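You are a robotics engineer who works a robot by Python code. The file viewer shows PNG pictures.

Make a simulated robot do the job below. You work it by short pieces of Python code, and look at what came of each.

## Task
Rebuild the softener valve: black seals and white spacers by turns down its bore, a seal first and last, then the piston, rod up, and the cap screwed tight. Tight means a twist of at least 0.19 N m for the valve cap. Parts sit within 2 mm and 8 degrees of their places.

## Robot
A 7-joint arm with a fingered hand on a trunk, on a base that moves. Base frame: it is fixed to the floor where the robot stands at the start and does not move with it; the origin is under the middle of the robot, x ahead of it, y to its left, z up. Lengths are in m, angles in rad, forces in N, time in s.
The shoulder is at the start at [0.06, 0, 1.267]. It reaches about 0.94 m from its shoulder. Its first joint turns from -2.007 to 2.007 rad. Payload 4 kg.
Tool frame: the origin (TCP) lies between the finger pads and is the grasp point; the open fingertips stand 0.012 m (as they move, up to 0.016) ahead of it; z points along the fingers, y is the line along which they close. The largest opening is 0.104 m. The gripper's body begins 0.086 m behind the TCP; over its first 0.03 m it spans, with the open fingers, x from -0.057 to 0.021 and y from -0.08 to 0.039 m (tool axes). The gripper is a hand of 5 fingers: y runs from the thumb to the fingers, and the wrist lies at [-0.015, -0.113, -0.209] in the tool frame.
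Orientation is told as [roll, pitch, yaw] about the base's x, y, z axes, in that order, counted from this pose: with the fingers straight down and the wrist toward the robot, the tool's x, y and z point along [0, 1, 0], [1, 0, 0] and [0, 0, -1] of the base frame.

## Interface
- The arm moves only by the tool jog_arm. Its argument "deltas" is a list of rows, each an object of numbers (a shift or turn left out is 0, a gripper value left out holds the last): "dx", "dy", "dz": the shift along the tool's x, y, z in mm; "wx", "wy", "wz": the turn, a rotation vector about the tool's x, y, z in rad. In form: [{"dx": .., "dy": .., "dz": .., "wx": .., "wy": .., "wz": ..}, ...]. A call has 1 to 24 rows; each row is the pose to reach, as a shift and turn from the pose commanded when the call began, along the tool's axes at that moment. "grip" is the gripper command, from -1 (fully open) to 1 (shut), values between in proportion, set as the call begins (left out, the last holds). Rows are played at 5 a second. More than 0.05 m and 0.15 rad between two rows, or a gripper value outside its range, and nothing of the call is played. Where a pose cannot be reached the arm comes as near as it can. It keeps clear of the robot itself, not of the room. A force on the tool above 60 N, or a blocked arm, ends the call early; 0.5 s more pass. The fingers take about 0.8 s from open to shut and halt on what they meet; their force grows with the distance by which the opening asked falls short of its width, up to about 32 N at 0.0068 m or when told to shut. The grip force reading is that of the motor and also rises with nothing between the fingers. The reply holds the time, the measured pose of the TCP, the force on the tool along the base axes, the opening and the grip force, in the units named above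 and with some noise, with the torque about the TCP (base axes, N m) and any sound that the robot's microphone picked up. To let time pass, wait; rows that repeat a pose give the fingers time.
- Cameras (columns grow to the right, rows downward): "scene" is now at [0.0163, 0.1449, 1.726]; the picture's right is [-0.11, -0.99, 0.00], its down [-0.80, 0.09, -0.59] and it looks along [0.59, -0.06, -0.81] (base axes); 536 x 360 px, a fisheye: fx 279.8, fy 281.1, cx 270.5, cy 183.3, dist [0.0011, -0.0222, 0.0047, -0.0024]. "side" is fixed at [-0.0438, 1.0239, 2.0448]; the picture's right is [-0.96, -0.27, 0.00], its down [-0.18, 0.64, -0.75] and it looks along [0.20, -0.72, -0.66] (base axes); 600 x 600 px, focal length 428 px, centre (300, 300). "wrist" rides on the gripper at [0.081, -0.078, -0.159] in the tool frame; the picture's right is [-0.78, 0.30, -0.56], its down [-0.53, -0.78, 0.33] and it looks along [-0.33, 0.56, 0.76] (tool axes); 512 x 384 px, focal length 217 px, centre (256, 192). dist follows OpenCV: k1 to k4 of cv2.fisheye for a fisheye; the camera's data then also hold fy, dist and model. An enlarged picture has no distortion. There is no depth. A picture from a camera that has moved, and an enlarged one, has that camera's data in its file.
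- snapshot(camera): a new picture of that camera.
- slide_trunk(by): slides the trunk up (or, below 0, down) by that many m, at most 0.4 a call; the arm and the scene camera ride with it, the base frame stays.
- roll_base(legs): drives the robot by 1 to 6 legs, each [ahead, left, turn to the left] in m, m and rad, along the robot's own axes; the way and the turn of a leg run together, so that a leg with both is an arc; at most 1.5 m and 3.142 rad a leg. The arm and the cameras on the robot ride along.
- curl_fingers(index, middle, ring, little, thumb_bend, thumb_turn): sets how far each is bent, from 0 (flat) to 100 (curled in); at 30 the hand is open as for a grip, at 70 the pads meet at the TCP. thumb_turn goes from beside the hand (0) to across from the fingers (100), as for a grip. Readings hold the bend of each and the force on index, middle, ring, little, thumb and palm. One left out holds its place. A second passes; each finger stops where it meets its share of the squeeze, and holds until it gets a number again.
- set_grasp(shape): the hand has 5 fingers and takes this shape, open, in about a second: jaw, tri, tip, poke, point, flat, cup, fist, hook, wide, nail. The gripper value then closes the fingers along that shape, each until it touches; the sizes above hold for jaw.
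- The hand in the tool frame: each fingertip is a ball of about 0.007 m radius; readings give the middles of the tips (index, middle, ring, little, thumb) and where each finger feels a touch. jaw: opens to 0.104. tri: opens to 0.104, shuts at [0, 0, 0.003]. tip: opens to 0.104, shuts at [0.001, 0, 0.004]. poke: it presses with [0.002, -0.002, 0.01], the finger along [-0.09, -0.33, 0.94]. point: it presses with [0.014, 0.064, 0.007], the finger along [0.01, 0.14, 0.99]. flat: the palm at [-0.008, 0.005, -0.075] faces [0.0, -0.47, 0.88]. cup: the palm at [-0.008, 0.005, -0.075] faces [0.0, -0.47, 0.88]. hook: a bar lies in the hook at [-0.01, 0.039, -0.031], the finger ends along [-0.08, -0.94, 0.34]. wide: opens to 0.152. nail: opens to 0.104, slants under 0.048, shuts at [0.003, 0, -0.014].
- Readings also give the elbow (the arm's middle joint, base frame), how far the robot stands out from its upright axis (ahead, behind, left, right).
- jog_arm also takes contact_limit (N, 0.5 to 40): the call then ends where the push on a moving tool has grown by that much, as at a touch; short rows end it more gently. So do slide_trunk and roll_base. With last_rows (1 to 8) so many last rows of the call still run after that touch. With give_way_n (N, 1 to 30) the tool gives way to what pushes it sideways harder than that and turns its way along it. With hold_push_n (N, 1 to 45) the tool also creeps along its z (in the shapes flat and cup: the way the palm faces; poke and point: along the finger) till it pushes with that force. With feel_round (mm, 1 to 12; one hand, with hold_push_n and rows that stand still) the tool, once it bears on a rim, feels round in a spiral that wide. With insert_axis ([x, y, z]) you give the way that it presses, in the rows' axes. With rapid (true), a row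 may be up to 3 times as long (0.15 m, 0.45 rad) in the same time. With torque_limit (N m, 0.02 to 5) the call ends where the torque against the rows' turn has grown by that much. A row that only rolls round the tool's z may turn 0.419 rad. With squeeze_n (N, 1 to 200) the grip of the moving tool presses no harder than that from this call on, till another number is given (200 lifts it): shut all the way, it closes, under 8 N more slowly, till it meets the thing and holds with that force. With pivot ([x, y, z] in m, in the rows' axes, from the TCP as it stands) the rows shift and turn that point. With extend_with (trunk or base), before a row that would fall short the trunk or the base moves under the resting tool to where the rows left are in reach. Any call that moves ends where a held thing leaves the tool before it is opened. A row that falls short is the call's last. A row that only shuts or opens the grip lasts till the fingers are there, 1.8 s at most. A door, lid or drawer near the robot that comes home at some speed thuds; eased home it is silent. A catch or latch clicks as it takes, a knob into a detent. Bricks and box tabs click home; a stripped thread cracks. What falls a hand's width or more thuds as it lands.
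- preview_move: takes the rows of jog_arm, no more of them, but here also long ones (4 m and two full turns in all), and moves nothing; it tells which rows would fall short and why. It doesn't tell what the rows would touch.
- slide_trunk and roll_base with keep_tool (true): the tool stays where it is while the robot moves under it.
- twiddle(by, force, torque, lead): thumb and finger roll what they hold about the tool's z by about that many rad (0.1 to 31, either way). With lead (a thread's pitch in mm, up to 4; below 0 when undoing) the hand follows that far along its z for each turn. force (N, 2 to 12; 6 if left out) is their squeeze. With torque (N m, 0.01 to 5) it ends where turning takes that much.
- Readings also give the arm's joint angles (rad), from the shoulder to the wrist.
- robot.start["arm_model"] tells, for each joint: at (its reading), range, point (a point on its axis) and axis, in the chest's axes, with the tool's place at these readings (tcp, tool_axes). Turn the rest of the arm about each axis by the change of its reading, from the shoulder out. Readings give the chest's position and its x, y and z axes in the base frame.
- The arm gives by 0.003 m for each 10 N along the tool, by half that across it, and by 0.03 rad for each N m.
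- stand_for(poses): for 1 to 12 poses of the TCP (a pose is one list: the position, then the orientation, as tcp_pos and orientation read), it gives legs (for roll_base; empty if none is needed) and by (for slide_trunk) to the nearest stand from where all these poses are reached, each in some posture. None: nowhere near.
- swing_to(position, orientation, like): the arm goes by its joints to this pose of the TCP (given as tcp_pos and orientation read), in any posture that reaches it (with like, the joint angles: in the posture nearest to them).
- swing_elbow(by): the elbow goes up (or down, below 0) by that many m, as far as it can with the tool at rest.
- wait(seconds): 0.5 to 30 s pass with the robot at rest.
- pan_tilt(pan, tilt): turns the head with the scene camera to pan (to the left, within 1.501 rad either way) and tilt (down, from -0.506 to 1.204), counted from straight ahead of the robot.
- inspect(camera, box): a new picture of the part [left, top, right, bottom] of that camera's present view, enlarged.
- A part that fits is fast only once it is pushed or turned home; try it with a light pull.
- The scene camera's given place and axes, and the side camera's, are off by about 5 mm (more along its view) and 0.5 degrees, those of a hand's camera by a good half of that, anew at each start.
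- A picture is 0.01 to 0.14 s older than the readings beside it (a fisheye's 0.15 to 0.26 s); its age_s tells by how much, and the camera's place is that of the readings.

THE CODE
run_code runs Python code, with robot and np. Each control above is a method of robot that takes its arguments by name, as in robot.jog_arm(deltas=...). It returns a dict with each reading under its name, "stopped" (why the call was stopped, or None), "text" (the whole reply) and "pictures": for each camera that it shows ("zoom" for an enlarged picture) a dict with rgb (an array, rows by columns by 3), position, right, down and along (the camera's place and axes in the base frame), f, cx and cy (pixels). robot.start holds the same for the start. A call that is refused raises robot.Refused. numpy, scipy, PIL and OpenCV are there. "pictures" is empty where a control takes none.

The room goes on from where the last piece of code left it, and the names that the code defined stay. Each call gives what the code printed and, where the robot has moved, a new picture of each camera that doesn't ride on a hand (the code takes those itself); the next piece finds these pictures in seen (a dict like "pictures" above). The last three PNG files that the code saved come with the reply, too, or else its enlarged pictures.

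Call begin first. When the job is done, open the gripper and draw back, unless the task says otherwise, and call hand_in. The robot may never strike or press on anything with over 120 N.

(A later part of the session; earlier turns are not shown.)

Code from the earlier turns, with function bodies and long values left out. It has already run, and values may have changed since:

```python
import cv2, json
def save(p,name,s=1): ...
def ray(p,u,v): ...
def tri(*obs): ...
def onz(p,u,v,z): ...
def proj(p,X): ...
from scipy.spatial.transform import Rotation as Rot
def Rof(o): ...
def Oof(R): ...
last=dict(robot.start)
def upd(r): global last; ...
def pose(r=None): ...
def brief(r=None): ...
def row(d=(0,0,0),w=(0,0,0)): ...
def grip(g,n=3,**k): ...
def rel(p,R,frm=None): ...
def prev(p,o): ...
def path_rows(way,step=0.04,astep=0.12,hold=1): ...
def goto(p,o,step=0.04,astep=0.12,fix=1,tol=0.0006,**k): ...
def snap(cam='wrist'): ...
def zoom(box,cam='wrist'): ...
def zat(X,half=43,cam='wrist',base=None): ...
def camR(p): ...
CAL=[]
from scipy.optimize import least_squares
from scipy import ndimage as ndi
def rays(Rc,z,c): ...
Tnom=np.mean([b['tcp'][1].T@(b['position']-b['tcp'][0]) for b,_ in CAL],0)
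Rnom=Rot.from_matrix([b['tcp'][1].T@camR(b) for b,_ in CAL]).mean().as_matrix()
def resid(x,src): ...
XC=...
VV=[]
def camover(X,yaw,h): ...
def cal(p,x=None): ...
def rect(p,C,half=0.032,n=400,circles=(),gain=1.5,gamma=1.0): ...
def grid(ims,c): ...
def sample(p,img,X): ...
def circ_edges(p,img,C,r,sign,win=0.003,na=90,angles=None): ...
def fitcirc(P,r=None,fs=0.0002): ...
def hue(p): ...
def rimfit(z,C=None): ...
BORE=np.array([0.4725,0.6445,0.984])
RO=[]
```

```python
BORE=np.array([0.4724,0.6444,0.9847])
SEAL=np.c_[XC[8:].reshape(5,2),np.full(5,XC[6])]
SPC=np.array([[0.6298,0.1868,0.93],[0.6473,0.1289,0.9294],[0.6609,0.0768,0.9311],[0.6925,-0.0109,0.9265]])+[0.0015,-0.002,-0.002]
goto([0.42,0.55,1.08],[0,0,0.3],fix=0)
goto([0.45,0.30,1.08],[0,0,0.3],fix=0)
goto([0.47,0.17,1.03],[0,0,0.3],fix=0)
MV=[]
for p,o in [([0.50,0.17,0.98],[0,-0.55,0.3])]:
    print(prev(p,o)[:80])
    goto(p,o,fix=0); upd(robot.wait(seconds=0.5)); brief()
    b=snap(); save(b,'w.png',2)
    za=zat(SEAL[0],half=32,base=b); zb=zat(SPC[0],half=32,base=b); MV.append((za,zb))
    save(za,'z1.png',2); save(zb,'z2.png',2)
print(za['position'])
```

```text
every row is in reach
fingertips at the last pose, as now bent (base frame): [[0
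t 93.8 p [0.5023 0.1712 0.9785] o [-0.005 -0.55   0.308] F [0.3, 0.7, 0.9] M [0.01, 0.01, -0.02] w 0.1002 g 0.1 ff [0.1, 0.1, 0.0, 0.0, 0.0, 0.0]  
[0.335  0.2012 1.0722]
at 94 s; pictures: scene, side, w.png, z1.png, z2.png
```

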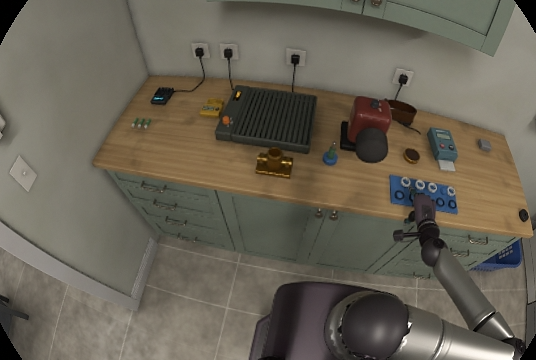

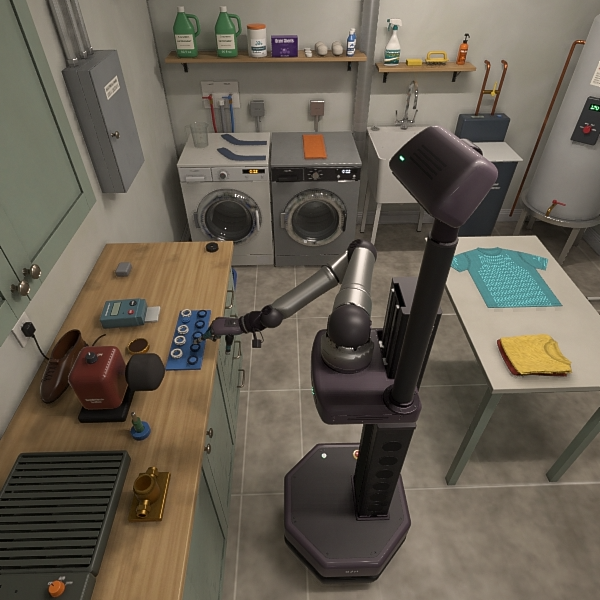

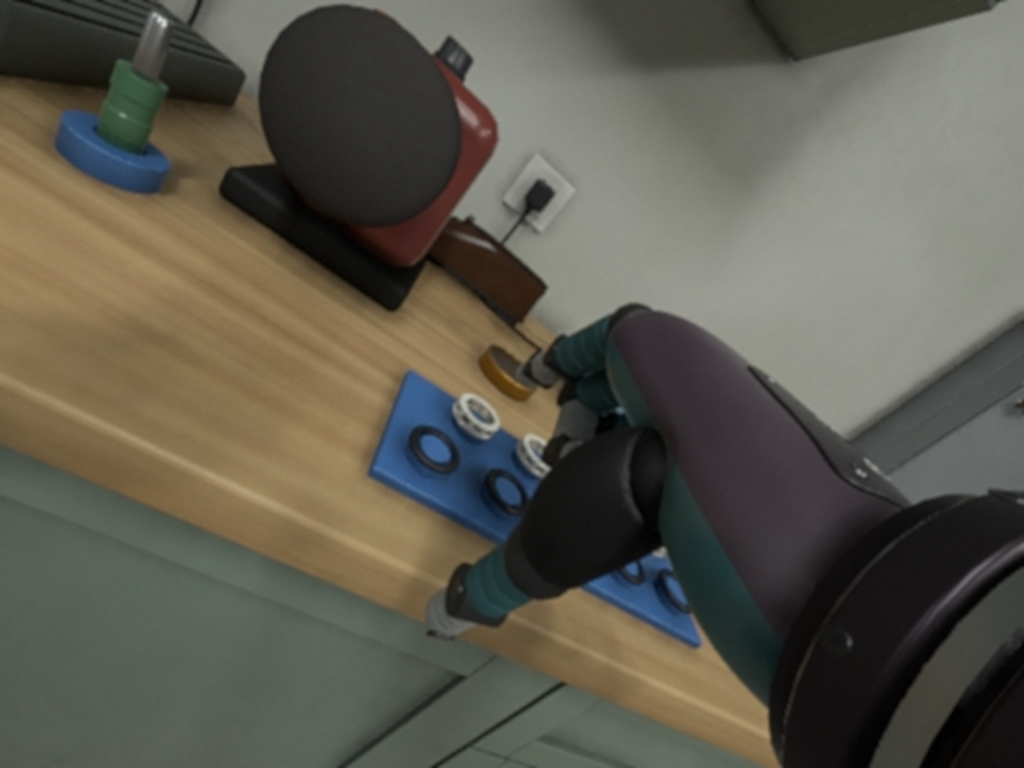

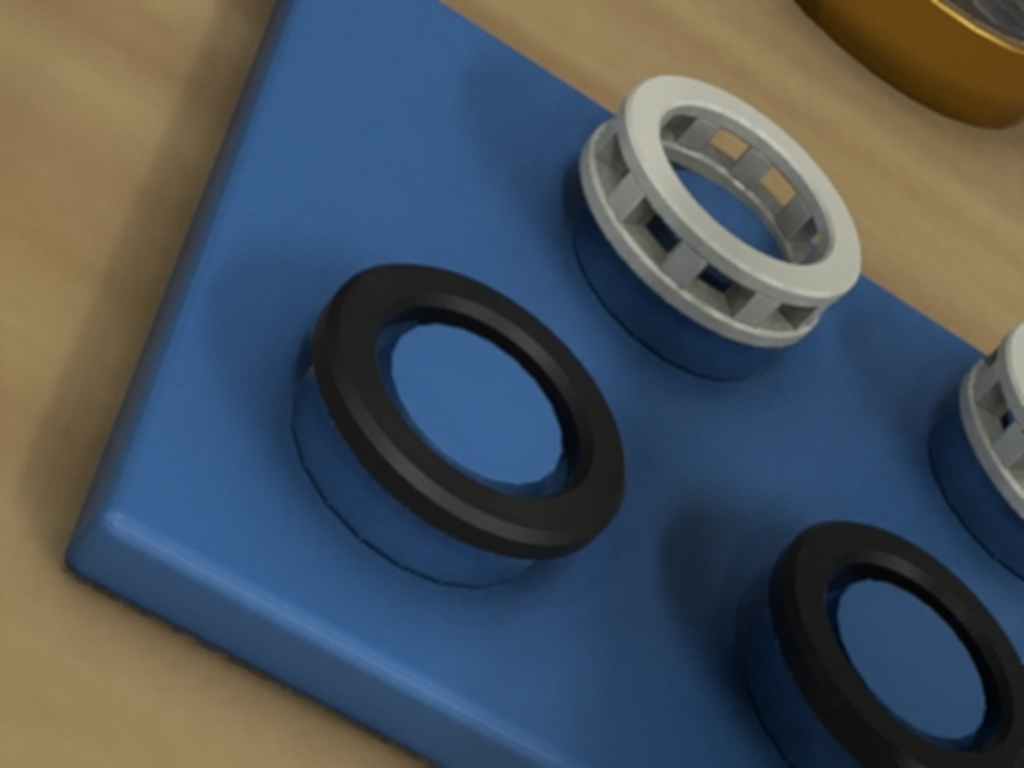

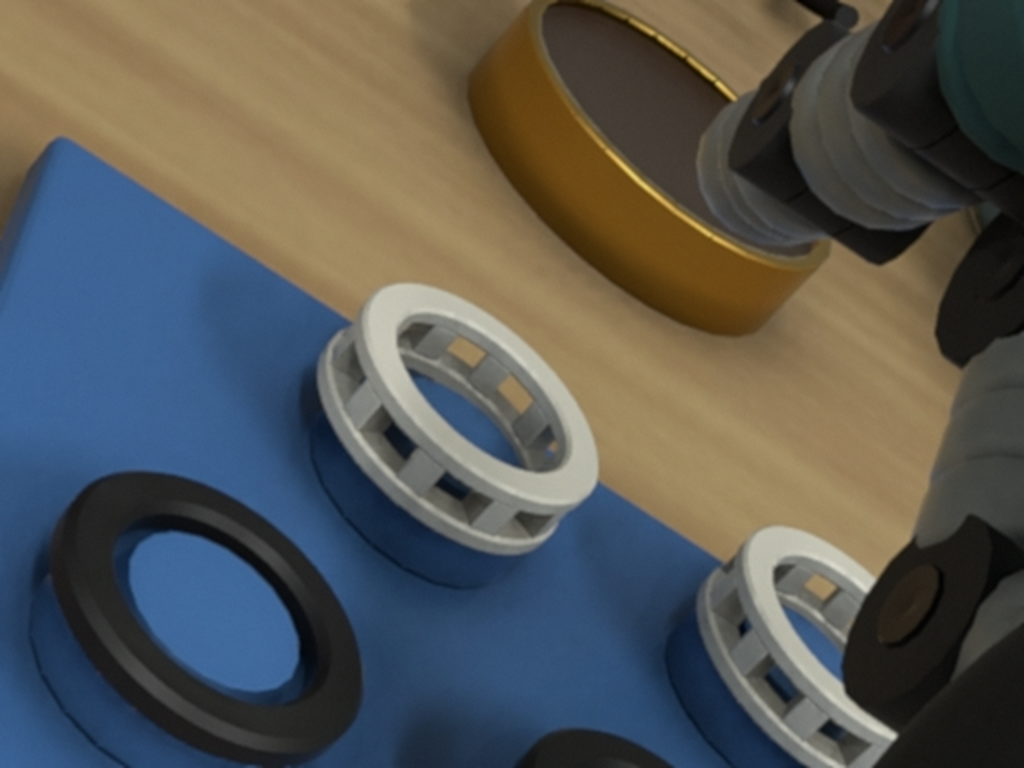

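```python
goto([0.56,0.17,1.0],[0,0,0.3],fix=0); brief(); print(last['joint angles'],last['elbow'])
def overlay(p,circs,s=2,gain=1.3,gamma=0.8):
    im=cv2.resize(p['rgb'],None,fx=s,fy=s,interpolation=cv2.INTER_CUBIC)
    im=np.clip(255*(im/255.)**gamma*gain,0,255).astype(np.uint8)
    a=np.radians(np.arange(0,360,5))
    for C,r,col in circs:
        X=np.stack([C[0]+r*np.cos(a),C[1]+r*np.sin(a),np.full(len(a),C[2])],-1)
        for u,v in proj(p,X)*s:
            cv2.circle(im,(int(u*16-8),int(v*16-8)),18,col,-1,cv2.LINE_AA,4)
    return im
def blue(p):
    a=ndi.gaussian_filter(p['rgb'].astype(float),(0.8,0.8,0)); return a[...,2]-a[...,0]
def red(p): return ndi.gaussian_filter(p['rgb'][...,0].astype(float),0.8)
# seal outer radius from near top-down views
for k,i in [(0,0),(0,1),(2,2),(3,3),(5,2),(6,1),(3,2),(2,1)]:
    q=cal(CAL[k][1][i])
    P,g=circ_edges(q,blue(q),SEAL[i],0.018,1,win=0.003); x,inl=fitcirc(P,0.018)
    P2,g=circ_edges(q,blue(q),SEAL[i],0.0102,-1,win=0.0016); x2,inl2=fitcirc(P2,0.0102)
    print(k,i,x,inl.sum(),x2,inl2.sum(),(x-x2)[:2]*1000,q['position']-SEAL[i])
q=cal(MV[0][0])
P2,g=circ_edges(q,blue(q),SEAL[0],0.0102,-1,win=0.003); x2,inl2=fitcirc(P2,0.0102); print(x2)
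c=x2[:2]
save(overlay(q,[([*c,0.9212],0.0102,(255,0,0)),([*c,0.9222],0.0178,(0,255,0)),([*c,0.9182],0.0178,(255,255,0)),([*c,0.910],0.016,(255,0,255))]),'z1.png')
```

```text
t 95.5 p [0.5596 0.1668 1.0008] o [ 0.001 -0.003  0.295] F [0.3, -0.3, 0.3] M [0.0, -0.01, 0.0] w 0.1002 g 0.0 ff [0.0, 0.0, 0.0, 0.0, 0.0, 0.0]  
[0.986, 0.857, 0.541, 1.82, 0.429, 0.028, -1.143] [0.2435, 0.0677, 1.4846]
0 0 [0.5686 0.1941 0.0187] 70 [0.5685 0.194  0.0105] 90 [0.1184 0.0815] [-0.0609 -0.0578  0.2034]
0 1 [0.586  0.1385 0.0187] 72 [0.5859 0.1385 0.0105] 90 [0.1395 0.0248] [-0.0782 -0.0027  0.2034]
2 2 [0.6031 0.0839 0.0187] 90 [0.603  0.0839 0.0105] 90 [0.1302 0.0221] [-0.0187  0.0515  0.2035]
3 3 [0.619  0.0279 0.0186] 77 [0.619  0.0278 0.0105] 90 [0.0866 0.0273] [-0.0742  0.0229  0.2079]
5 2 [0.6017 0.0841 0.0187] 73 [0.6017 0.0841 0.0105] 90 [0.0966 0.0685] [-0.0578 -0.0571  0.2073]
6 1 [0.585  0.1382 0.0186] 66 [0.5848 0.1381 0.0104] 90 [0.1874 0.0501] [-0.0933 -0.0206  0.2061]
3 2 [0.6016 0.0831 0.0187] 90 [0.6016 0.0831 0.0105] 90 [0.0343 0.013 ] [-0.0569 -0.0327  0.2079]
2 1 [0.5857 0.1395 0.0187] 90 [0.5856 0.1394 0.0105] 90 [0.1091 0.0493] [-0.0016 -0.0036  0.2035]
[0.5662 0.1935 0.0104]
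at 95 s; pictures: scene, side, z1.png
```

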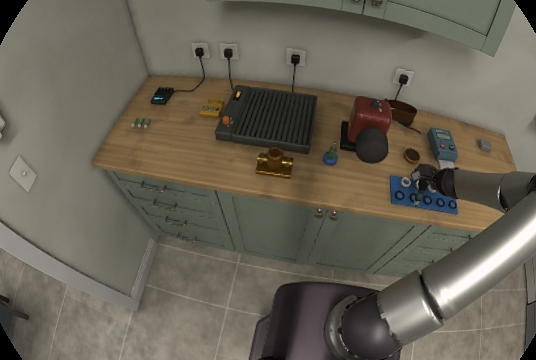

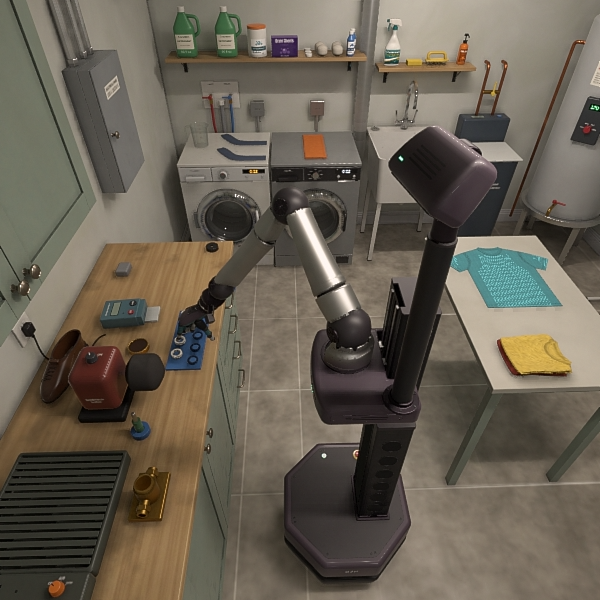

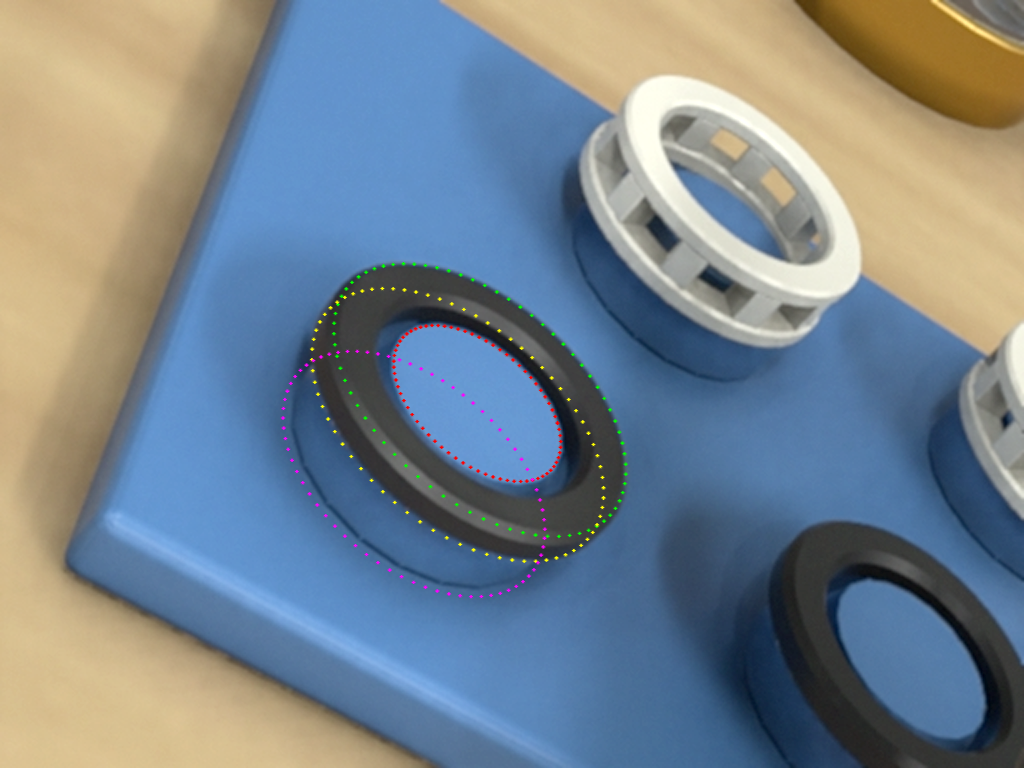

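```python
qa=cal(CAL[2][1][1]); qb=cal(VV[2])
ia=rect(qa,[0.5857,0.1395,0.9212],half=0.025,n=600,circles=[0.018],gain=1.3,gamma=0.6)
ib=rect(qb,[0.4722,0.6444,0.9847],half=0.025,n=600,circles=[0.018],gain=1.5)
save(np.hstack([ia,ib]),'t.png')
def radial(q,C,r0,r1):
    a=np.linspace(0,2*np.pi,180,endpoint=False); rs=np.arange(r0,r1,0.0002)
    X=np.stack([C[0]+np.cos(a)[:,None]*rs,C[1]+np.sin(a)[:,None]*rs,np.full((len(a),len(rs)),C[2])],-1)
    return rs,np.stack([np.median(sample(q,q['rgb'][...,c].astype(float),X),0) for c in range(3)],1)
rs,S=radial(qa,[0.5857,0.1395,0.9212],0.0096,0.0196)
for r_,s_ in zip(rs,S): print(round(r_*1000,1),s_.round().astype(int),end='; ')
print()
rs,S=radial(qb,[0.4722,0.6444,0.9847],0.012,0.025)
for r_,s_ in zip(rs,S): print(round(r_*1000,1),s_.round().astype(int),end='; ')
```

```text
9.6 [ 64  99 143]; 9.8 [ 64  99 143]; 10.0 [ 64  98 142]; 10.2 [ 60  94 136]; 10.4 [ 46  76 111]; 10.6 [18 37 60]; 10.8 [16 31 51]; 11.0 [13 27 44]; 11.2 [14 26 43]; 11.4 [17 27 42]; 11.6 [19 29 43]; 11.8 [19 30 45]; 12.0 [21 31 47]; 12.2 [21 32 47]; 12.4 [21 30 42]; 12.6 [23 28 35]; 12.8 [27 29 32]; 13.0 [27 29 31]; 13.2 [28 29 31]; 13.4 [27 30 31]; 13.6 [28 30 30]; 13.8 [35 36 36]; 14.0 [38 38 38]; 14.2 [37 38 37]; 14.4 [38 38 38]; 14.6 [38 38 38]; 14.8 [37 38 37]; 15.0 [38 38 38]; 15.2 [37 38 38]; 15.4 [38 38 38]; 15.6 [37 38 37]; 15.8 [38 38 38]; 16.0 [38 38 37]; 16.2 [37 38 37]; 16.4 [37 38 37]; 16.6 [37 38 37]; 16.8 [37 38 38]; 17.0 [37 38 37]; 17.2 [37 38 37]; 17.4 [37 38 37]; 17.6 [37 38 37]; 17.8 [29 30 32]; 18.0 [26 27 29]; 18.2 [26 27 29]; 18.4 [25 27 30]; 18.6 [29 37 49]; 18.8 [39 58 84]; 19.0 [38 58 85]; 19.2 [38 59 86]; 19.4 [39 59 88]; 
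12.0 [62 41  6]; 12.2 [55 36  5]; 12.4 [52 33  4]; 12.6 [50 32  4]; 12.8 [47 30  4]; 13.0 [44 27  3]; 13.2 [44 28  3]; 13.4 [44 28  3]; 13.6 [45 28  3]; 13.8 [44 28  3]; 14.0 [41 26  3]; 14.2 [42 27  3]; 14.4 [45 30  4]; 14.6 [49 32  5]; 14.8 [52 36  8]; 15.0 [59 44 15]; 15.2 [65 49 17]; 15.4 [69 51 18]; 15.6 [70 52 19]; 15.8 [71 53 19]; 16.0 [73 54 19]; 16.2 [74 55 19]; 16.4 [74 55 19]; 16.6 [74 55 20]; 16.8 [74 55 19]; 17.0 [74 55 19]; 17.2 [75 55 20]; 17.4 [75 56 20]; 17.6 [75 56 20]; 17.8 [75 56 20]; 18.0 [76 57 20]; 18.2 [76 57 21]; 18.4 [76 57 21]; 18.6 [76 56 21]; 18.8 [74 52 16]; 19.0 [73 48 11]; 19.2 [73 47 10]; 19.4 [73 48 11]; 19.6 [73 47 11]; 19.8 [73 47 10]; 20.0 [75 52 14]; 20.2 [93 72 28]; 20.4 [98 78 32]; 20.6 [97 77 31]; 20.8 [97 77 31]; 21.0 [97 77 31]; 21.2 [97 78 31]; 21.4 [97 77 31]; 21.6 [97 77 31]; 21.8 [97 77 31]; 22.0 [97 77 31]; 22.2 [97 78 31]; 22.4 [97 77 31]; 22.6 [97 77 31]; 22.8 [103  77  32]; 23.0 [120  89  36]; 23.2 [128  91  35]; 23.4 [127  91  35]; 23.6 [124  91  38]; 23.8 [94 67 25]; 24.0 [56 39  8]; 24.2 [51 39 11]; 24.4 [53 40 13]; 24.6 [54 41 13]; 24.8 [56 42 14];
at 95 s; pictures: t.png
```

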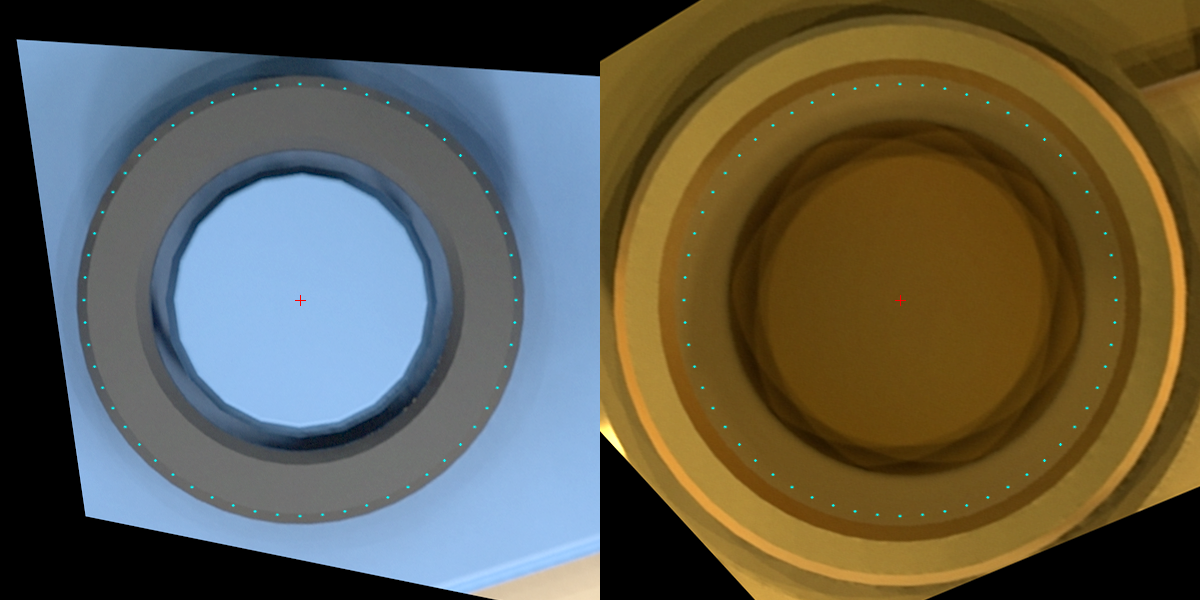

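```python
def gw(w): return 1-2*w/0.104
grip(gw(0.05),n=5)
Y=0.3
goto([SEAL[0][0],SEAL[0][1],0.945],[0,0,Y],fix=2); upd(robot.wait(seconds=0.5)); brief(); print(last['fingertips'])
z=zat(pose()[0]+[0,0,-0.012],half=55); save(z,'z1.png',2)
q=cal(z)
def sealfit(q,C):
    P,g=circ_edges(q,blue(q),C,0.0187,1,win=0.004); x,inl=fitcirc(P,0.0187); return x,int(inl.sum())
print(sealfit(q,SEAL[0]))
s=zat(pose()[0],half=50,cam='side'); save(s,'z2.png')
```

```text
t 100.8 p [0.5681 0.1944 0.9446] o [ 0.002 -0.001  0.295] F [0.2, 0.0, -0.2] M [-0.03, 0.0, 0.01] w 0.0476 g 0.1 ff [0.0, 0.0, 0.0, 0.0, 0.1, 0.0]  
[[0.0001, 0.0318, 0.0046], [-0.0096, -0.0042, -0.0474], [-0.025, -0.0069, -0.0554], [-0.0358, -0.0079, -0.0618], [0.0002, -0.0335, 0.0032]]
(array([0.5666, 0.1939, 0.0185]), 67)
at 101 s; pictures: scene, side, z1.png, z2.png
```

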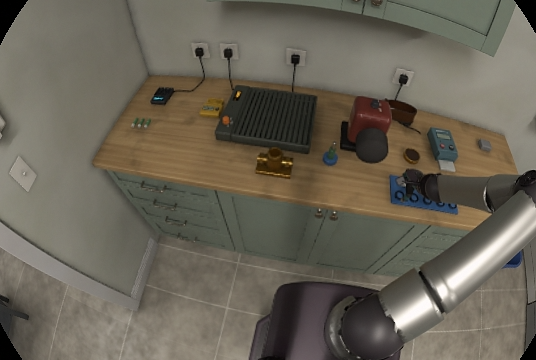

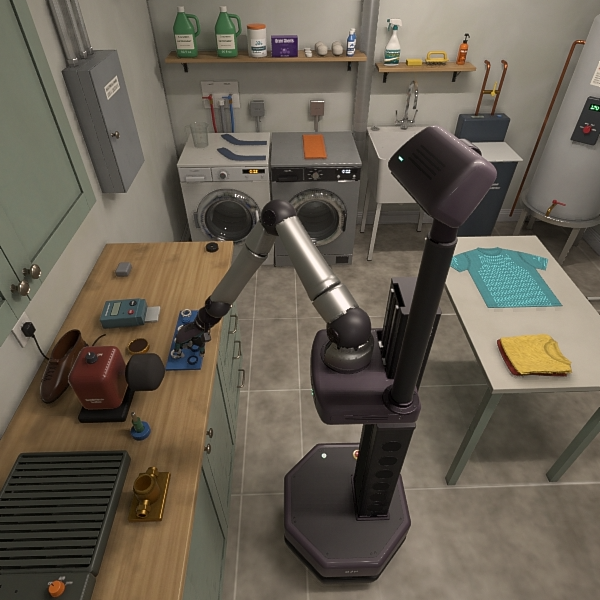

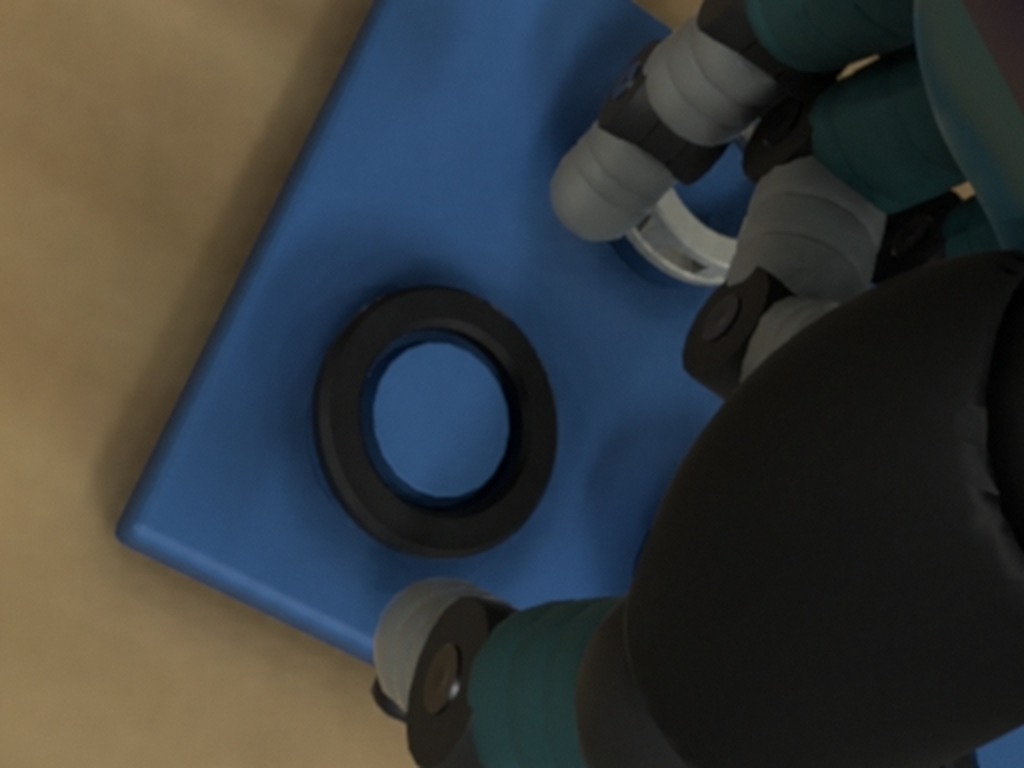

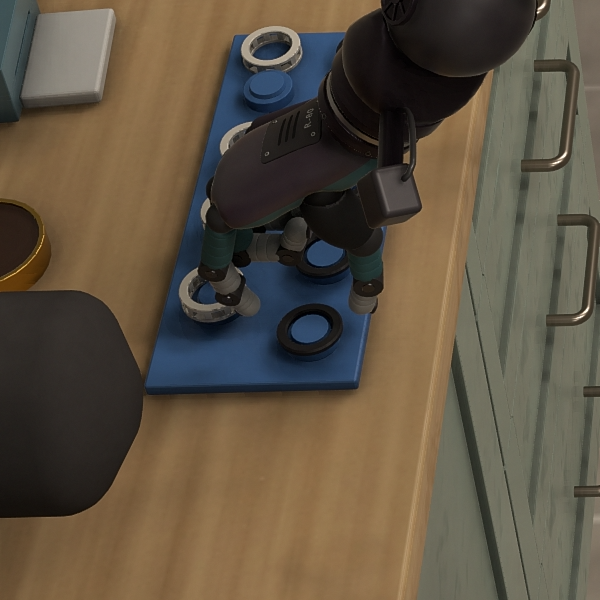

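```python
def jog(dw,n=1,hold=1,w=(0,0,0),**k):
    # dw: shift in base axes; w: rotation vector in base axes
    p,R=pose(); d=R.T@np.array(dw,float); w=R.T@np.array(w,float)
    rows=[row(d*(i+1)/n,w*(i+1)/n) for i in range(n)]; rows+= [rows[-1]]*hold
    return upd(robot.jog_arm(deltas=rows,**k))
goto([0.5675,0.1942,0.931],[0,0,Y],fix=0); brief()
for i in range(14):
    r=jog([0,0,-0.001],n=1,hold=3,contact_limit=3)
    print(r['tcp_pos'],r.get('mean force'),r['finger forces'],r['stopped'])
    if r['stopped'] or r.get('mean force',[0,0,0])[2]>0.8: break
print(r['text'])
z=zat(pose()[0],half=55); save(z,'z1.png',2)
print(sealfit(cal(z),SEAL[0]))
```

```text
t 101.6 p [0.5679 0.1931 0.9319] o [-0.004  0.     0.303] F [0.2, 0.3, -1.0] M [-0.01, 0.0, -0.04] w 0.0476 g 0.1 ff [0.1, 0.1, 0.0, 0.0, 0.1, 0.0]  
[0.5695, 0.1936, 0.9305] [-0.24, -0.18, 0.31] [0.0, 0.0, 0.1, 0.0, 0.0, 0.1] None
[0.5683, 0.1938, 0.9293] [-0.02, 0.05, 0.02] [0.0, 0.1, 0.0, 0.0, 0.0, 0.1] None
[0.5683, 0.1934, 0.9286] [-0.21, 0.29, -0.05] [0.0, 0.1, 0.1, 0.1, 0.0, 0.0] None
[0.5684, 0.1928, 0.9284] [-0.12, -0.28, -0.12] [0.0, 0.1, 0.0, 0.0, 0.1, 0.1] None
[0.5685, 0.1939, 0.927] [-0.18, -0.07, 0.03] [0.0, 0.0, 0.0, 0.0, 0.0, 0.0] None
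[0.5682, 0.1943, 0.9254] [-0.04, 0.11, -0.35] [0.0, 0.0, 0.1, 0.0, 0.0, 0.0] None
[0.5672, 0.1926, 0.9246] [-0.06, -0.29, -0.01] [0.0, 0.0, 0.1, 0.1, 0.0, 0.1] None
[0.5672, 0.1934, 0.9231] [0.11, -0.13, -0.2] [0.1, 0.0, 0.0, 0.0, 0.0, 0.0] None
[0.5669, 0.193, 0.9224] [-0.08, 0.13, 0.33] [0.0, 0.0, 0.1, 0.0, 0.0, 0.0] None
[0.5684, 0.1931, 0.9209] [0.15, 0.04, 0.08] [0.0, 0.0, 0.1, 0.0, 0.0, 0.0] None
[0.5672, 0.1933, 0.9221] [-0.26, -0.16, -0.01] [0.3, 0.1, 0.0, 0.0, 0.0, 0.0] None
[0.5676, 0.1938, 0.9218] [-0.21, -0.19, 1.51] [2.0, 0.0, 0.1, 0.1, 0.0, 0.1] None
clock: 114.0
tcp_pos: [0.5676, 0.1938, 0.9218]
orientation: [-0.002, 0.0, 0.303]
wrist_force: [-0.5, 0.5, 1.7]
mean force: [-0.21, -0.19, 1.51]
moment: [-0.01, -0.04, 0.05]
width: 0.0494
grasp_force: 0.1
shape: tip
bend: [51.0, 93.0, 95.0, 96.0, 52.0, 100.0]
finger forces: [2.0, 0.0, 0.1, 0.1, 0.0, 0.1]
fingertips: [[-0.0008, 0.0321, 0.0039], [-0.0096, -0.0042, -0.0474], [-0.025, -0.0069, -0.0554], [-0.0358, -0.0079, -0.0618], [0.0002, -0.0335, 0.0032]]
touch: [[0.0019, 0.0346, 0.0121], -, -, -, -]
joint angles: [0.942, 1.089, 0.56, 1.756, 0.354, -0.136, -1.157]
elbow: [0.2917, 0.0491, 1.4206]
joints allow a turn about the tool's z of: [6.283, -2.967]
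trunk travel left (down, up): [-0.837, 0.153]
robot x, y, heading: [-0.013, 0.2204, 0.294]
stands out: [0.604, 0.276, 0.276, 0.326]
chest position: [-0.0131, 0.2176, 1.2554]
chest axes: [[0.9568, 0.2906, -0.0012], [-0.2906, 0.9568, 0.0005], [0.0013, -0.0001, 1.0]]
head pan, tilt: [0.201, 1.0]
(array([0.5679, 0.194 , 0.0186]), 62)
at 114 s; pictures: scene, side, z1.png
```

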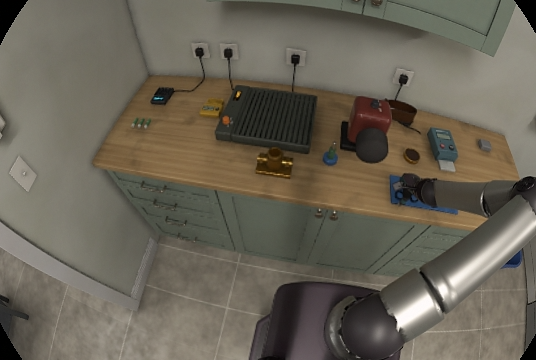

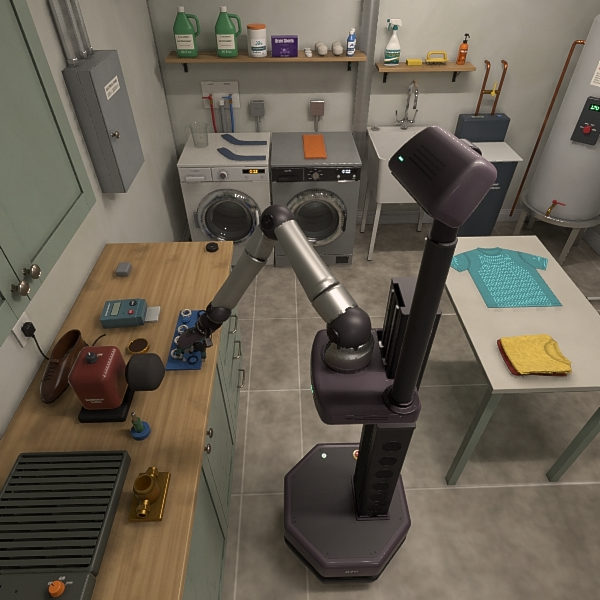

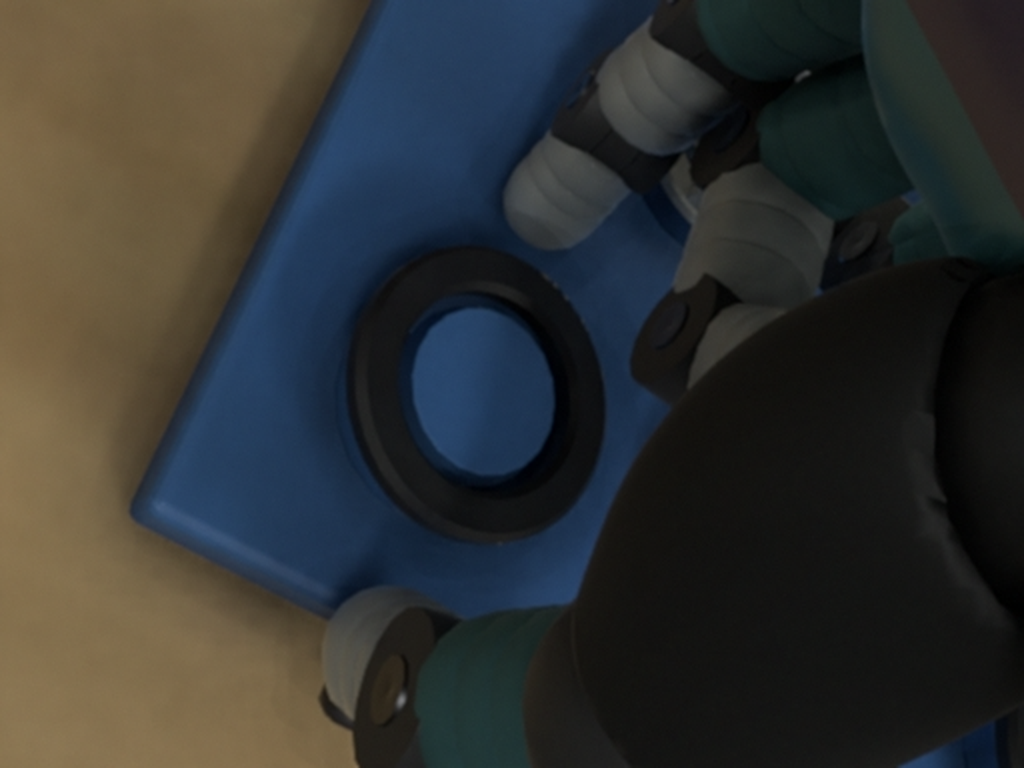

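```python
jog([0,0,0.004],hold=2); brief()
q=cal(MV[0][0]); c=np.array([0.5662,0.1935])
def fit_rz(q,pts,c,z0,r0):
    pts=np.array(pts)/2
    f=lambda x:[(np.linalg.norm(onz(q,u,v,x[0])[:2]-c)-x[1])*1000 for u,v in pts]
    s=least_squares(f,[z0,r0],x_scale=0.001); return s.x,s.fun.round(2)
print('ped base',fit_rz(q,[(293,425),(325,500),(358,540),(400,568),(445,585),(478,587),(525,570),(298,385)],c,0.911,0.016))
# spacer
def white(p): return ndi.gaussian_filter(p['rgb'][...,0].astype(float),0.8)
q2=cal(MV[0][1])
for zt in [0.928]:
    P,g=circ_edges(q2,white(q2),[*SPC[0][:2],zt],0.0125,1,win=0.004); x,inl=fitcirc(P,0.0125); print(x,inl.sum())
cs=x[:2]
save(overlay(q2,[([*cs,zt],0.0125,(255,0,0)),([*cs,zt],0.018,(0,255,0)),([*cs,zt-0.009],0.018,(255,255,0)),([*cs,zt-0.017],0.0155,(255,0,255))],gain=1.0),'z1.png')
```

```text
t 114.8 p [0.5685 0.1936 0.9234] o [-0.002  0.001  0.303] F [-0.2, -0.3, 0.3] M [-0.01, 0.01, 0.0] w 0.0499 g 0.0 ff [0.0, 0.0, 0.0, 0.0, 0.1, 0.0]  
ped base (array([0.9103, 0.0152]), array([-0.12, -0.22,  0.26,  0.1 ,  0.  , -0.19,  0.03,  0.14]))
[0.631  0.1853 0.0131] 72
at 115 s; pictures: scene, side, z1.png
```

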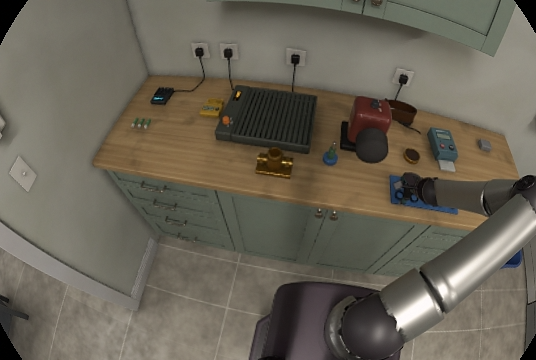

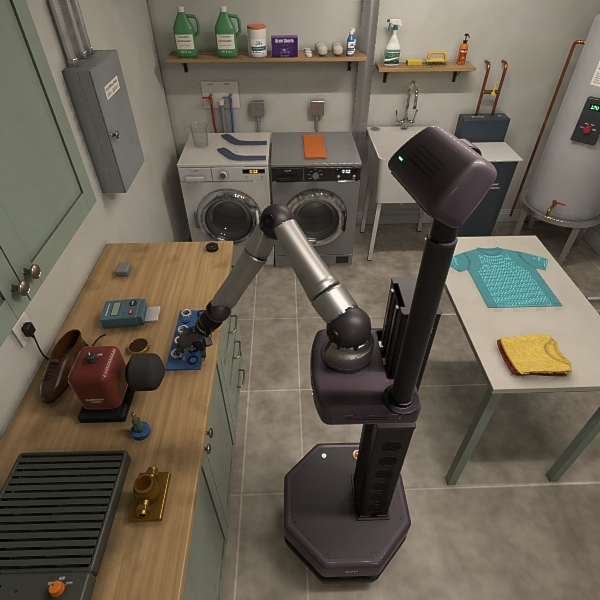

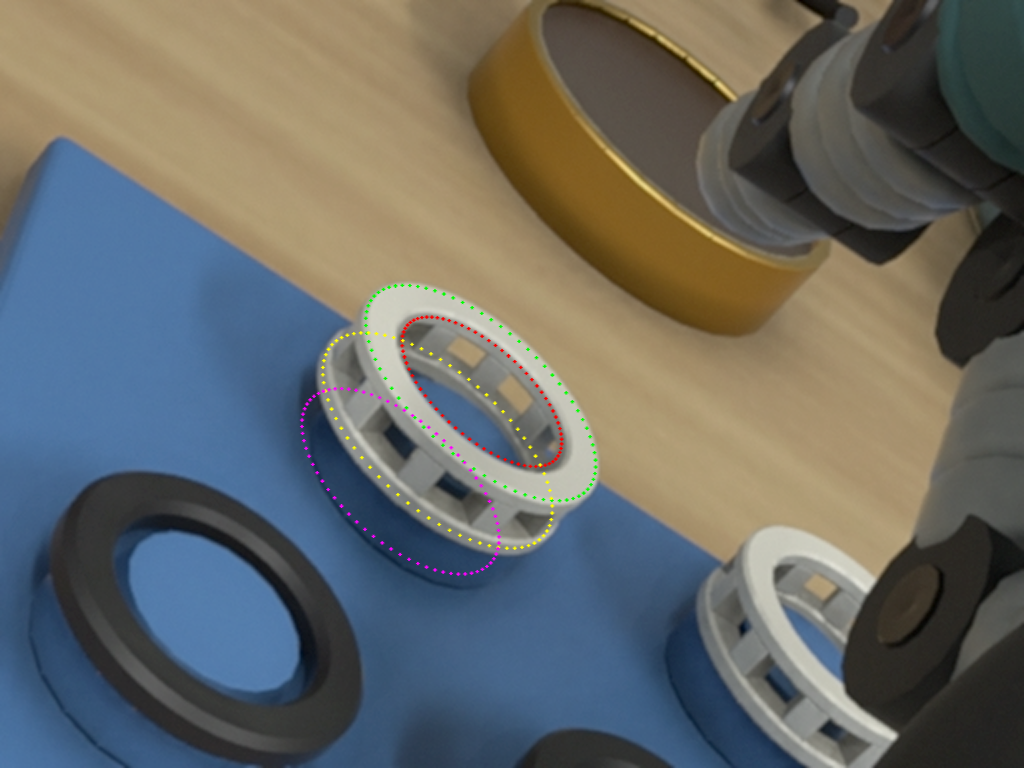

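```python
jog([0,0,0.0008],hold=2); brief()
zpre=zat(pose()[0],half=40)
r=grip(1,n=8,squeeze_n=4); brief(); print(r['fingertips'],r.get('touch'))
zg=zat(pose()[0],half=40)
r=jog([0,0,0.012],n=4,hold=2); brief(); print(r['fingertips'],r.get('touch'))
zl=zat(pose()[0],half=40)
s=zat(pose()[0],half=50,cam='side'); save(s,'z2.png')
save(overlay(zg,[]),'z0.png'); save(overlay(zl,[]),'z1.png')
```

```text
t 115.5 p [0.5683 0.1937 0.9236] o [-0.002  0.001  0.303] F [0.9, 0.4, -0.7] M [-0.03, 0.01, 0.01] w 0.0499 g 0.0 ff [0.1, 0.0, 0.0, 0.1, 0.0, 0.0]  
t 118.1 p [0.568  0.1939 0.9239] o [-0.002  0.001  0.303] F [0.0, -0.9, 0.3] M [0.01, 0.01, 0.01] w 0.0303 g 3.7 ff [4.0, 0.0, 0.1, 0.1, 4.0, 0.1]  
[[-0.0003, 0.0233, 0.0036], [-0.0081, -0.0027, -0.0559], [-0.0255, -0.0056, -0.0625], [-0.0355, -0.0058, -0.0682], [0.0004, -0.0236, 0.0029]] [[-0.0001, 0.018, 0.0049], None, None, None, [-0.0003, -0.0177, 0.0041]]
t 119.4 p [0.5678 0.1933 0.9372] o [-0.002  0.001  0.303] F [-0.6, 0.5, -0.5] M [-0.03, -0.02, 0.0] w 0.0302 g 3.8 ff [4.0, 0.0, 0.1, 0.0, 3.9, 0.1]  
[[-0.0003, 0.0233, 0.0036], [-0.0081, -0.0027, -0.0559], [-0.0255, -0.0056, -0.0625], [-0.0355, -0.0058, -0.0682], [0.0004, -0.0236, 0.0029]] [[-0.0008, 0.0174, 0.0044], None, None, None, [0.0, -0.0175, 0.0049]]
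at 119 s; pictures: scene, side, z2.png, z0.png, z1.png
```

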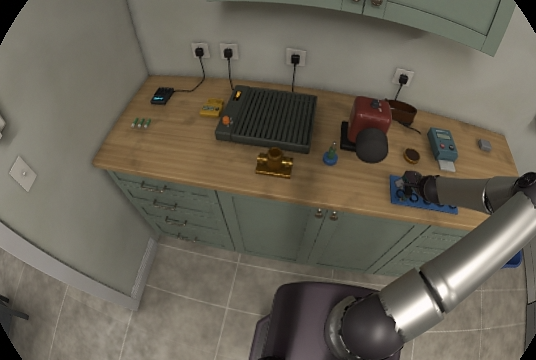

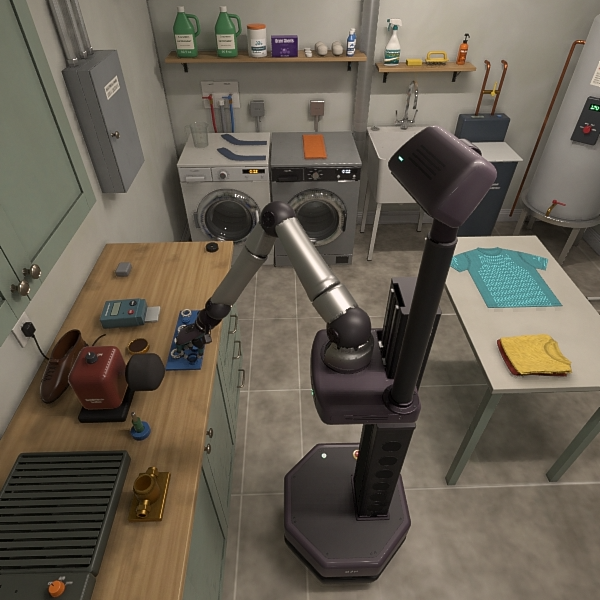

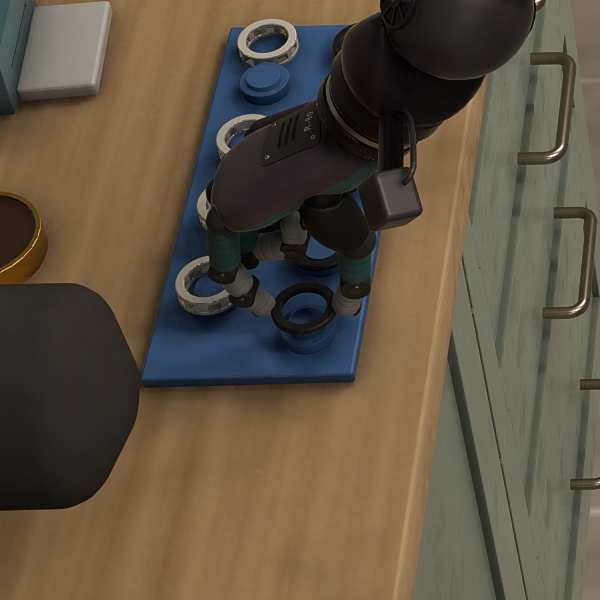

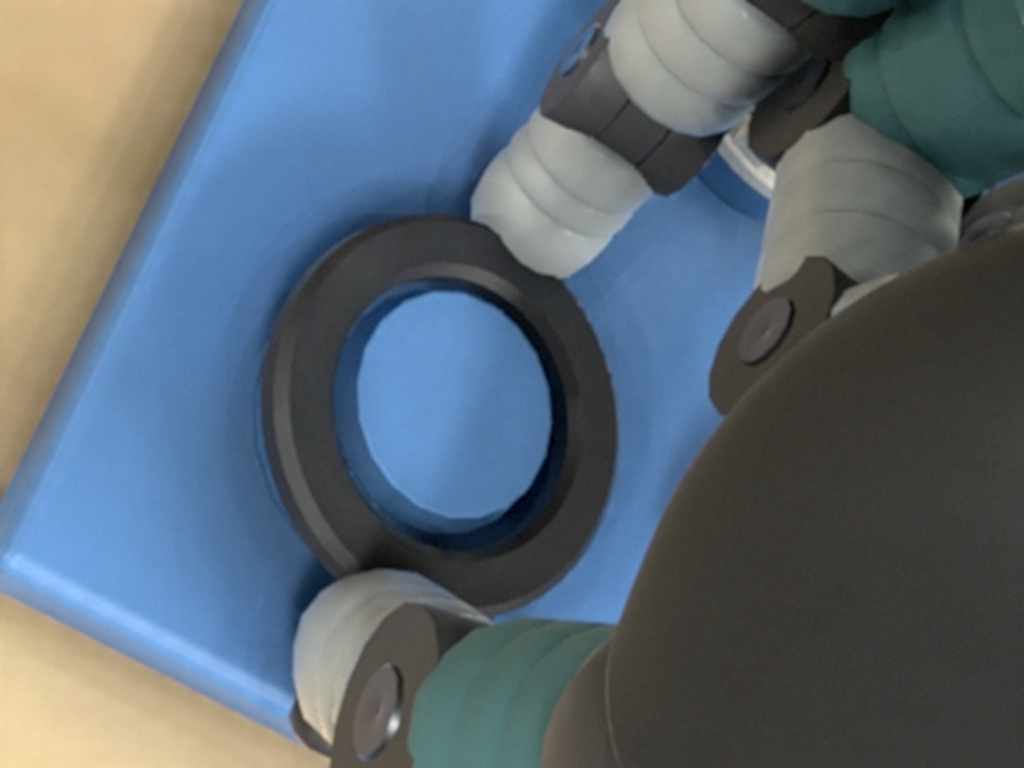

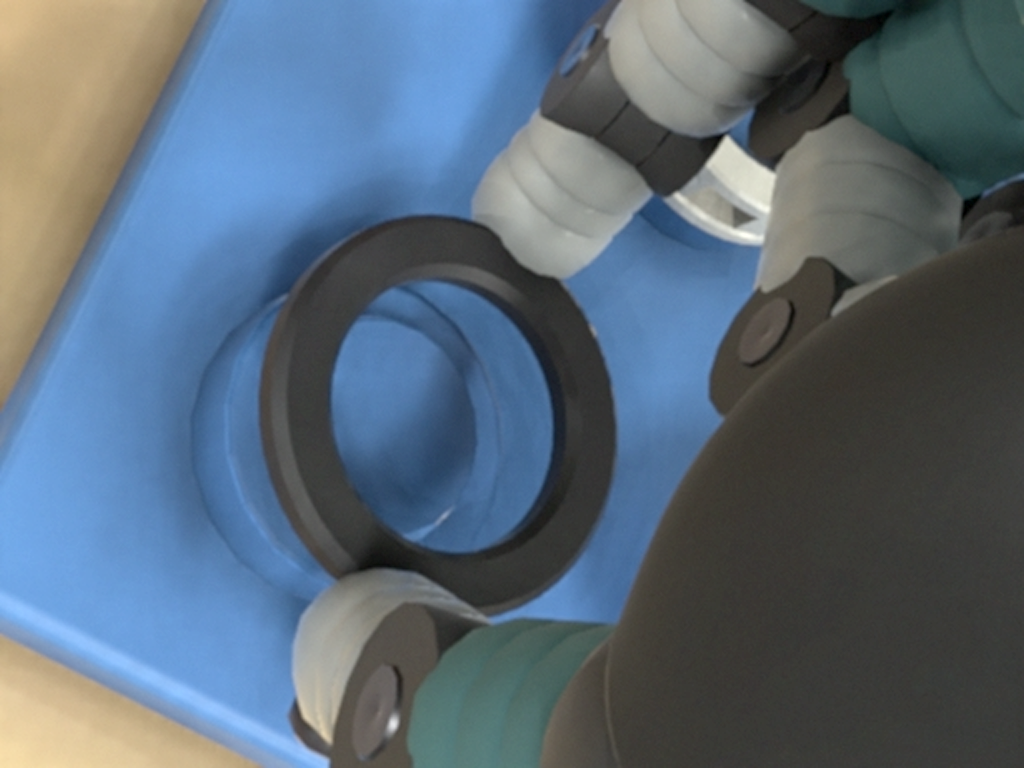

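```python
def seal_prof(t=0.004,Ro=0.01855,Ri=0.01255,c=0.001):
    return dict(out=[(Ro-c,t/2),(Ro,t/2-c),(Ro,-t/2+c),(Ro-c,-t/2)],inn=[(Ri+c,t/2),(Ri,t/2-c),(Ri,-t/2+c),(Ri+c,-t/2)])
def ringR(x): return Rot.from_rotvec([x[3],x[4],0]).as_matrix()
def sil(q,uv,x,prof,which):
    Rr=ringR(x); d=rays(camR(q),q,uv)@Rr; o=Rr.T@(q['position']-x[:3])
    v=[np.linalg.norm(o[:2]+d[:,:2]*((h-o[2])/d[:,2])[:,None],axis=1)-r for r,h in prof[which]]
    return np.min(v,0) if which=='out' else np.max(v,0)
def sil_edges(q,img,x,prof,which,sign,win,na=120,thr=0):
    Rr=ringR(x); a=np.linspace(0,2*np.pi,na,endpoint=False); rs=np.arange(0.004,0.030,0.00005)
    X=np.stack([np.cos(a)[:,None]*rs,np.sin(a)[:,None]*rs,np.zeros((na,len(rs)))],-1)@Rr.T+x[:3]
    uv=proj(q,X); sd=sil(q,uv.reshape(-1,2),x,prof,which).reshape(na,-1)
    G=ndi.gaussian_filter1d(sample(q,img,X),3,axis=1,order=1)
    G=G*sign if sign else np.abs(G)
    G=np.where(np.abs(sd)<win,G,-1e9); j=G.argmax(1); i=np.arange(na)
    H,W=img.shape
    ok=(np.abs(sd[i,j])<win-0.00012)&(G[i,j]>thr)&(uv[i,j,0]>2)&(uv[i,j,0]<W-2)&(uv[i,j,1]>2)&(uv[i,j,1]<H-2)
    return uv[i,j][ok]
def chroma(p):
    a=ndi.gaussian_filter(p['rgb'].astype(float),(0.7,0.7,0)); return a.max(-1)-a.min(-1)
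def ringfit(q,x0,prof,img=None,free=(0,1,2,3,4),wins=(0.003,0.0015,0.0008),thr=0.4,use=('out','inn'),sgn=1):
    img=chroma(q) if img is None else img
    x=np.array(x0,float); free=list(free)
    for win in wins:
        E={w:sil_edges(q,img,x,prof,w,sgn*(1 if w=='out' else -1),win,thr=thr) for w in use}
        def f(y):
            xx=x.copy(); xx[free]=y
            return np.concatenate([sil(q,E[w],xx,prof,w) for w in use])*1000
        s=least_squares(f,x[free],loss='cauchy',f_scale=max(0.08,win*100),x_scale=np.array([.001,.001,.001,.03,.03])[free]); x[free]=s.x
    return x,dict(n=len(s.fun),inl=int((np.abs(s.fun)<0.15).sum()),med=round(float(np.median(np.abs(s.fun))),3)),E
def show_fit(q,x,prof,E=None,s=2,extra=()):
    im=overlay(q,extra,s=s)
    a=np.radians(np.arange(0,360,4)); Rr=ringR(x)
    for w in prof:
        for r,h in prof[w]:
            uv=proj(q,np.stack([r*np.cos(a),r*np.sin(a),np.full(len(a),h)],-1)@Rr.T+x[:3])
            k=np.abs(sil(q,uv,x,prof,w))<1e-6
            for u,v in uv[k]*s: cv2.circle(im,(int(u*16-8),int(v*16-8)),16,(255,0,0),-1,cv2.LINE_AA,4)
    if E:
        for w in E:
            for u,v in E[w]*s: cv2.circle(im,(int(u*16-8),int(v*16-8)),10,(0,255,0),-1,cv2.LINE_AA,4)
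    return im
def tool_of(z):
    # tool pose implied by the picture's (uncalibrated) camera pose
    R=camR(z)@Rnom.T; return z['position']-R@Tnom,R
for t in [0.004,0.0045,0.005]:
  for nm,z in [('grip',zg),('lift',zl)]:
    q=cal(z); p,R=tool_of(z)
    x,info,E=ringfit(q,np.r_[p+R@[0,0,0.004],0,0],seal_prof(t))
    print(t,nm,x,info,'in tool',R.T@(x[:3]-p)*1000)
x,info,E=ringfit(q,np.r_[p+R@[0,0,0.004],0,0],seal_prof(0.004))
save(show_fit(q,x,seal_prof(),E),'z1.png')
```

```text
0.004 grip [ 0.5667  0.1939  0.9196  0.0056 -0.0167] {'n': 191, 'inl': 162, 'med': 0.046} in tool [ 0.5745 -0.7693  4.0141]
0.004 lift [ 0.5664  0.1934  0.9328  0.0074 -0.0263] {'n': 214, 'inl': 205, 'med': 0.037} in tool [ 0.6403 -0.7329  4.2575]
0.0045 grip [ 0.567   0.1938  0.919   0.006  -0.021 ] {'n': 193, 'inl': 146, 'med': 0.063} in tool [ 0.371  -0.5457  4.6042]
0.0045 lift [ 0.5669  0.1931  0.9319  0.0026 -0.045 ] {'n': 214, 'inl': 163, 'med': 0.09} in tool [ 0.2111 -0.2937  5.1717]
0.005 grip [ 0.567   0.1938  0.9188  0.0068 -0.0228] {'n': 197, 'inl': 125, 'med': 0.069} in tool [ 0.3813 -0.5568  4.8496]
0.005 lift [ 0.5671  0.193   0.9316 -0.0108 -0.0654] {'n': 213, 'inl': 119, 'med': 0.127} in tool [ 0.0795 -0.1429  5.489 ]
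at 119 s; pictures: z1.png
```

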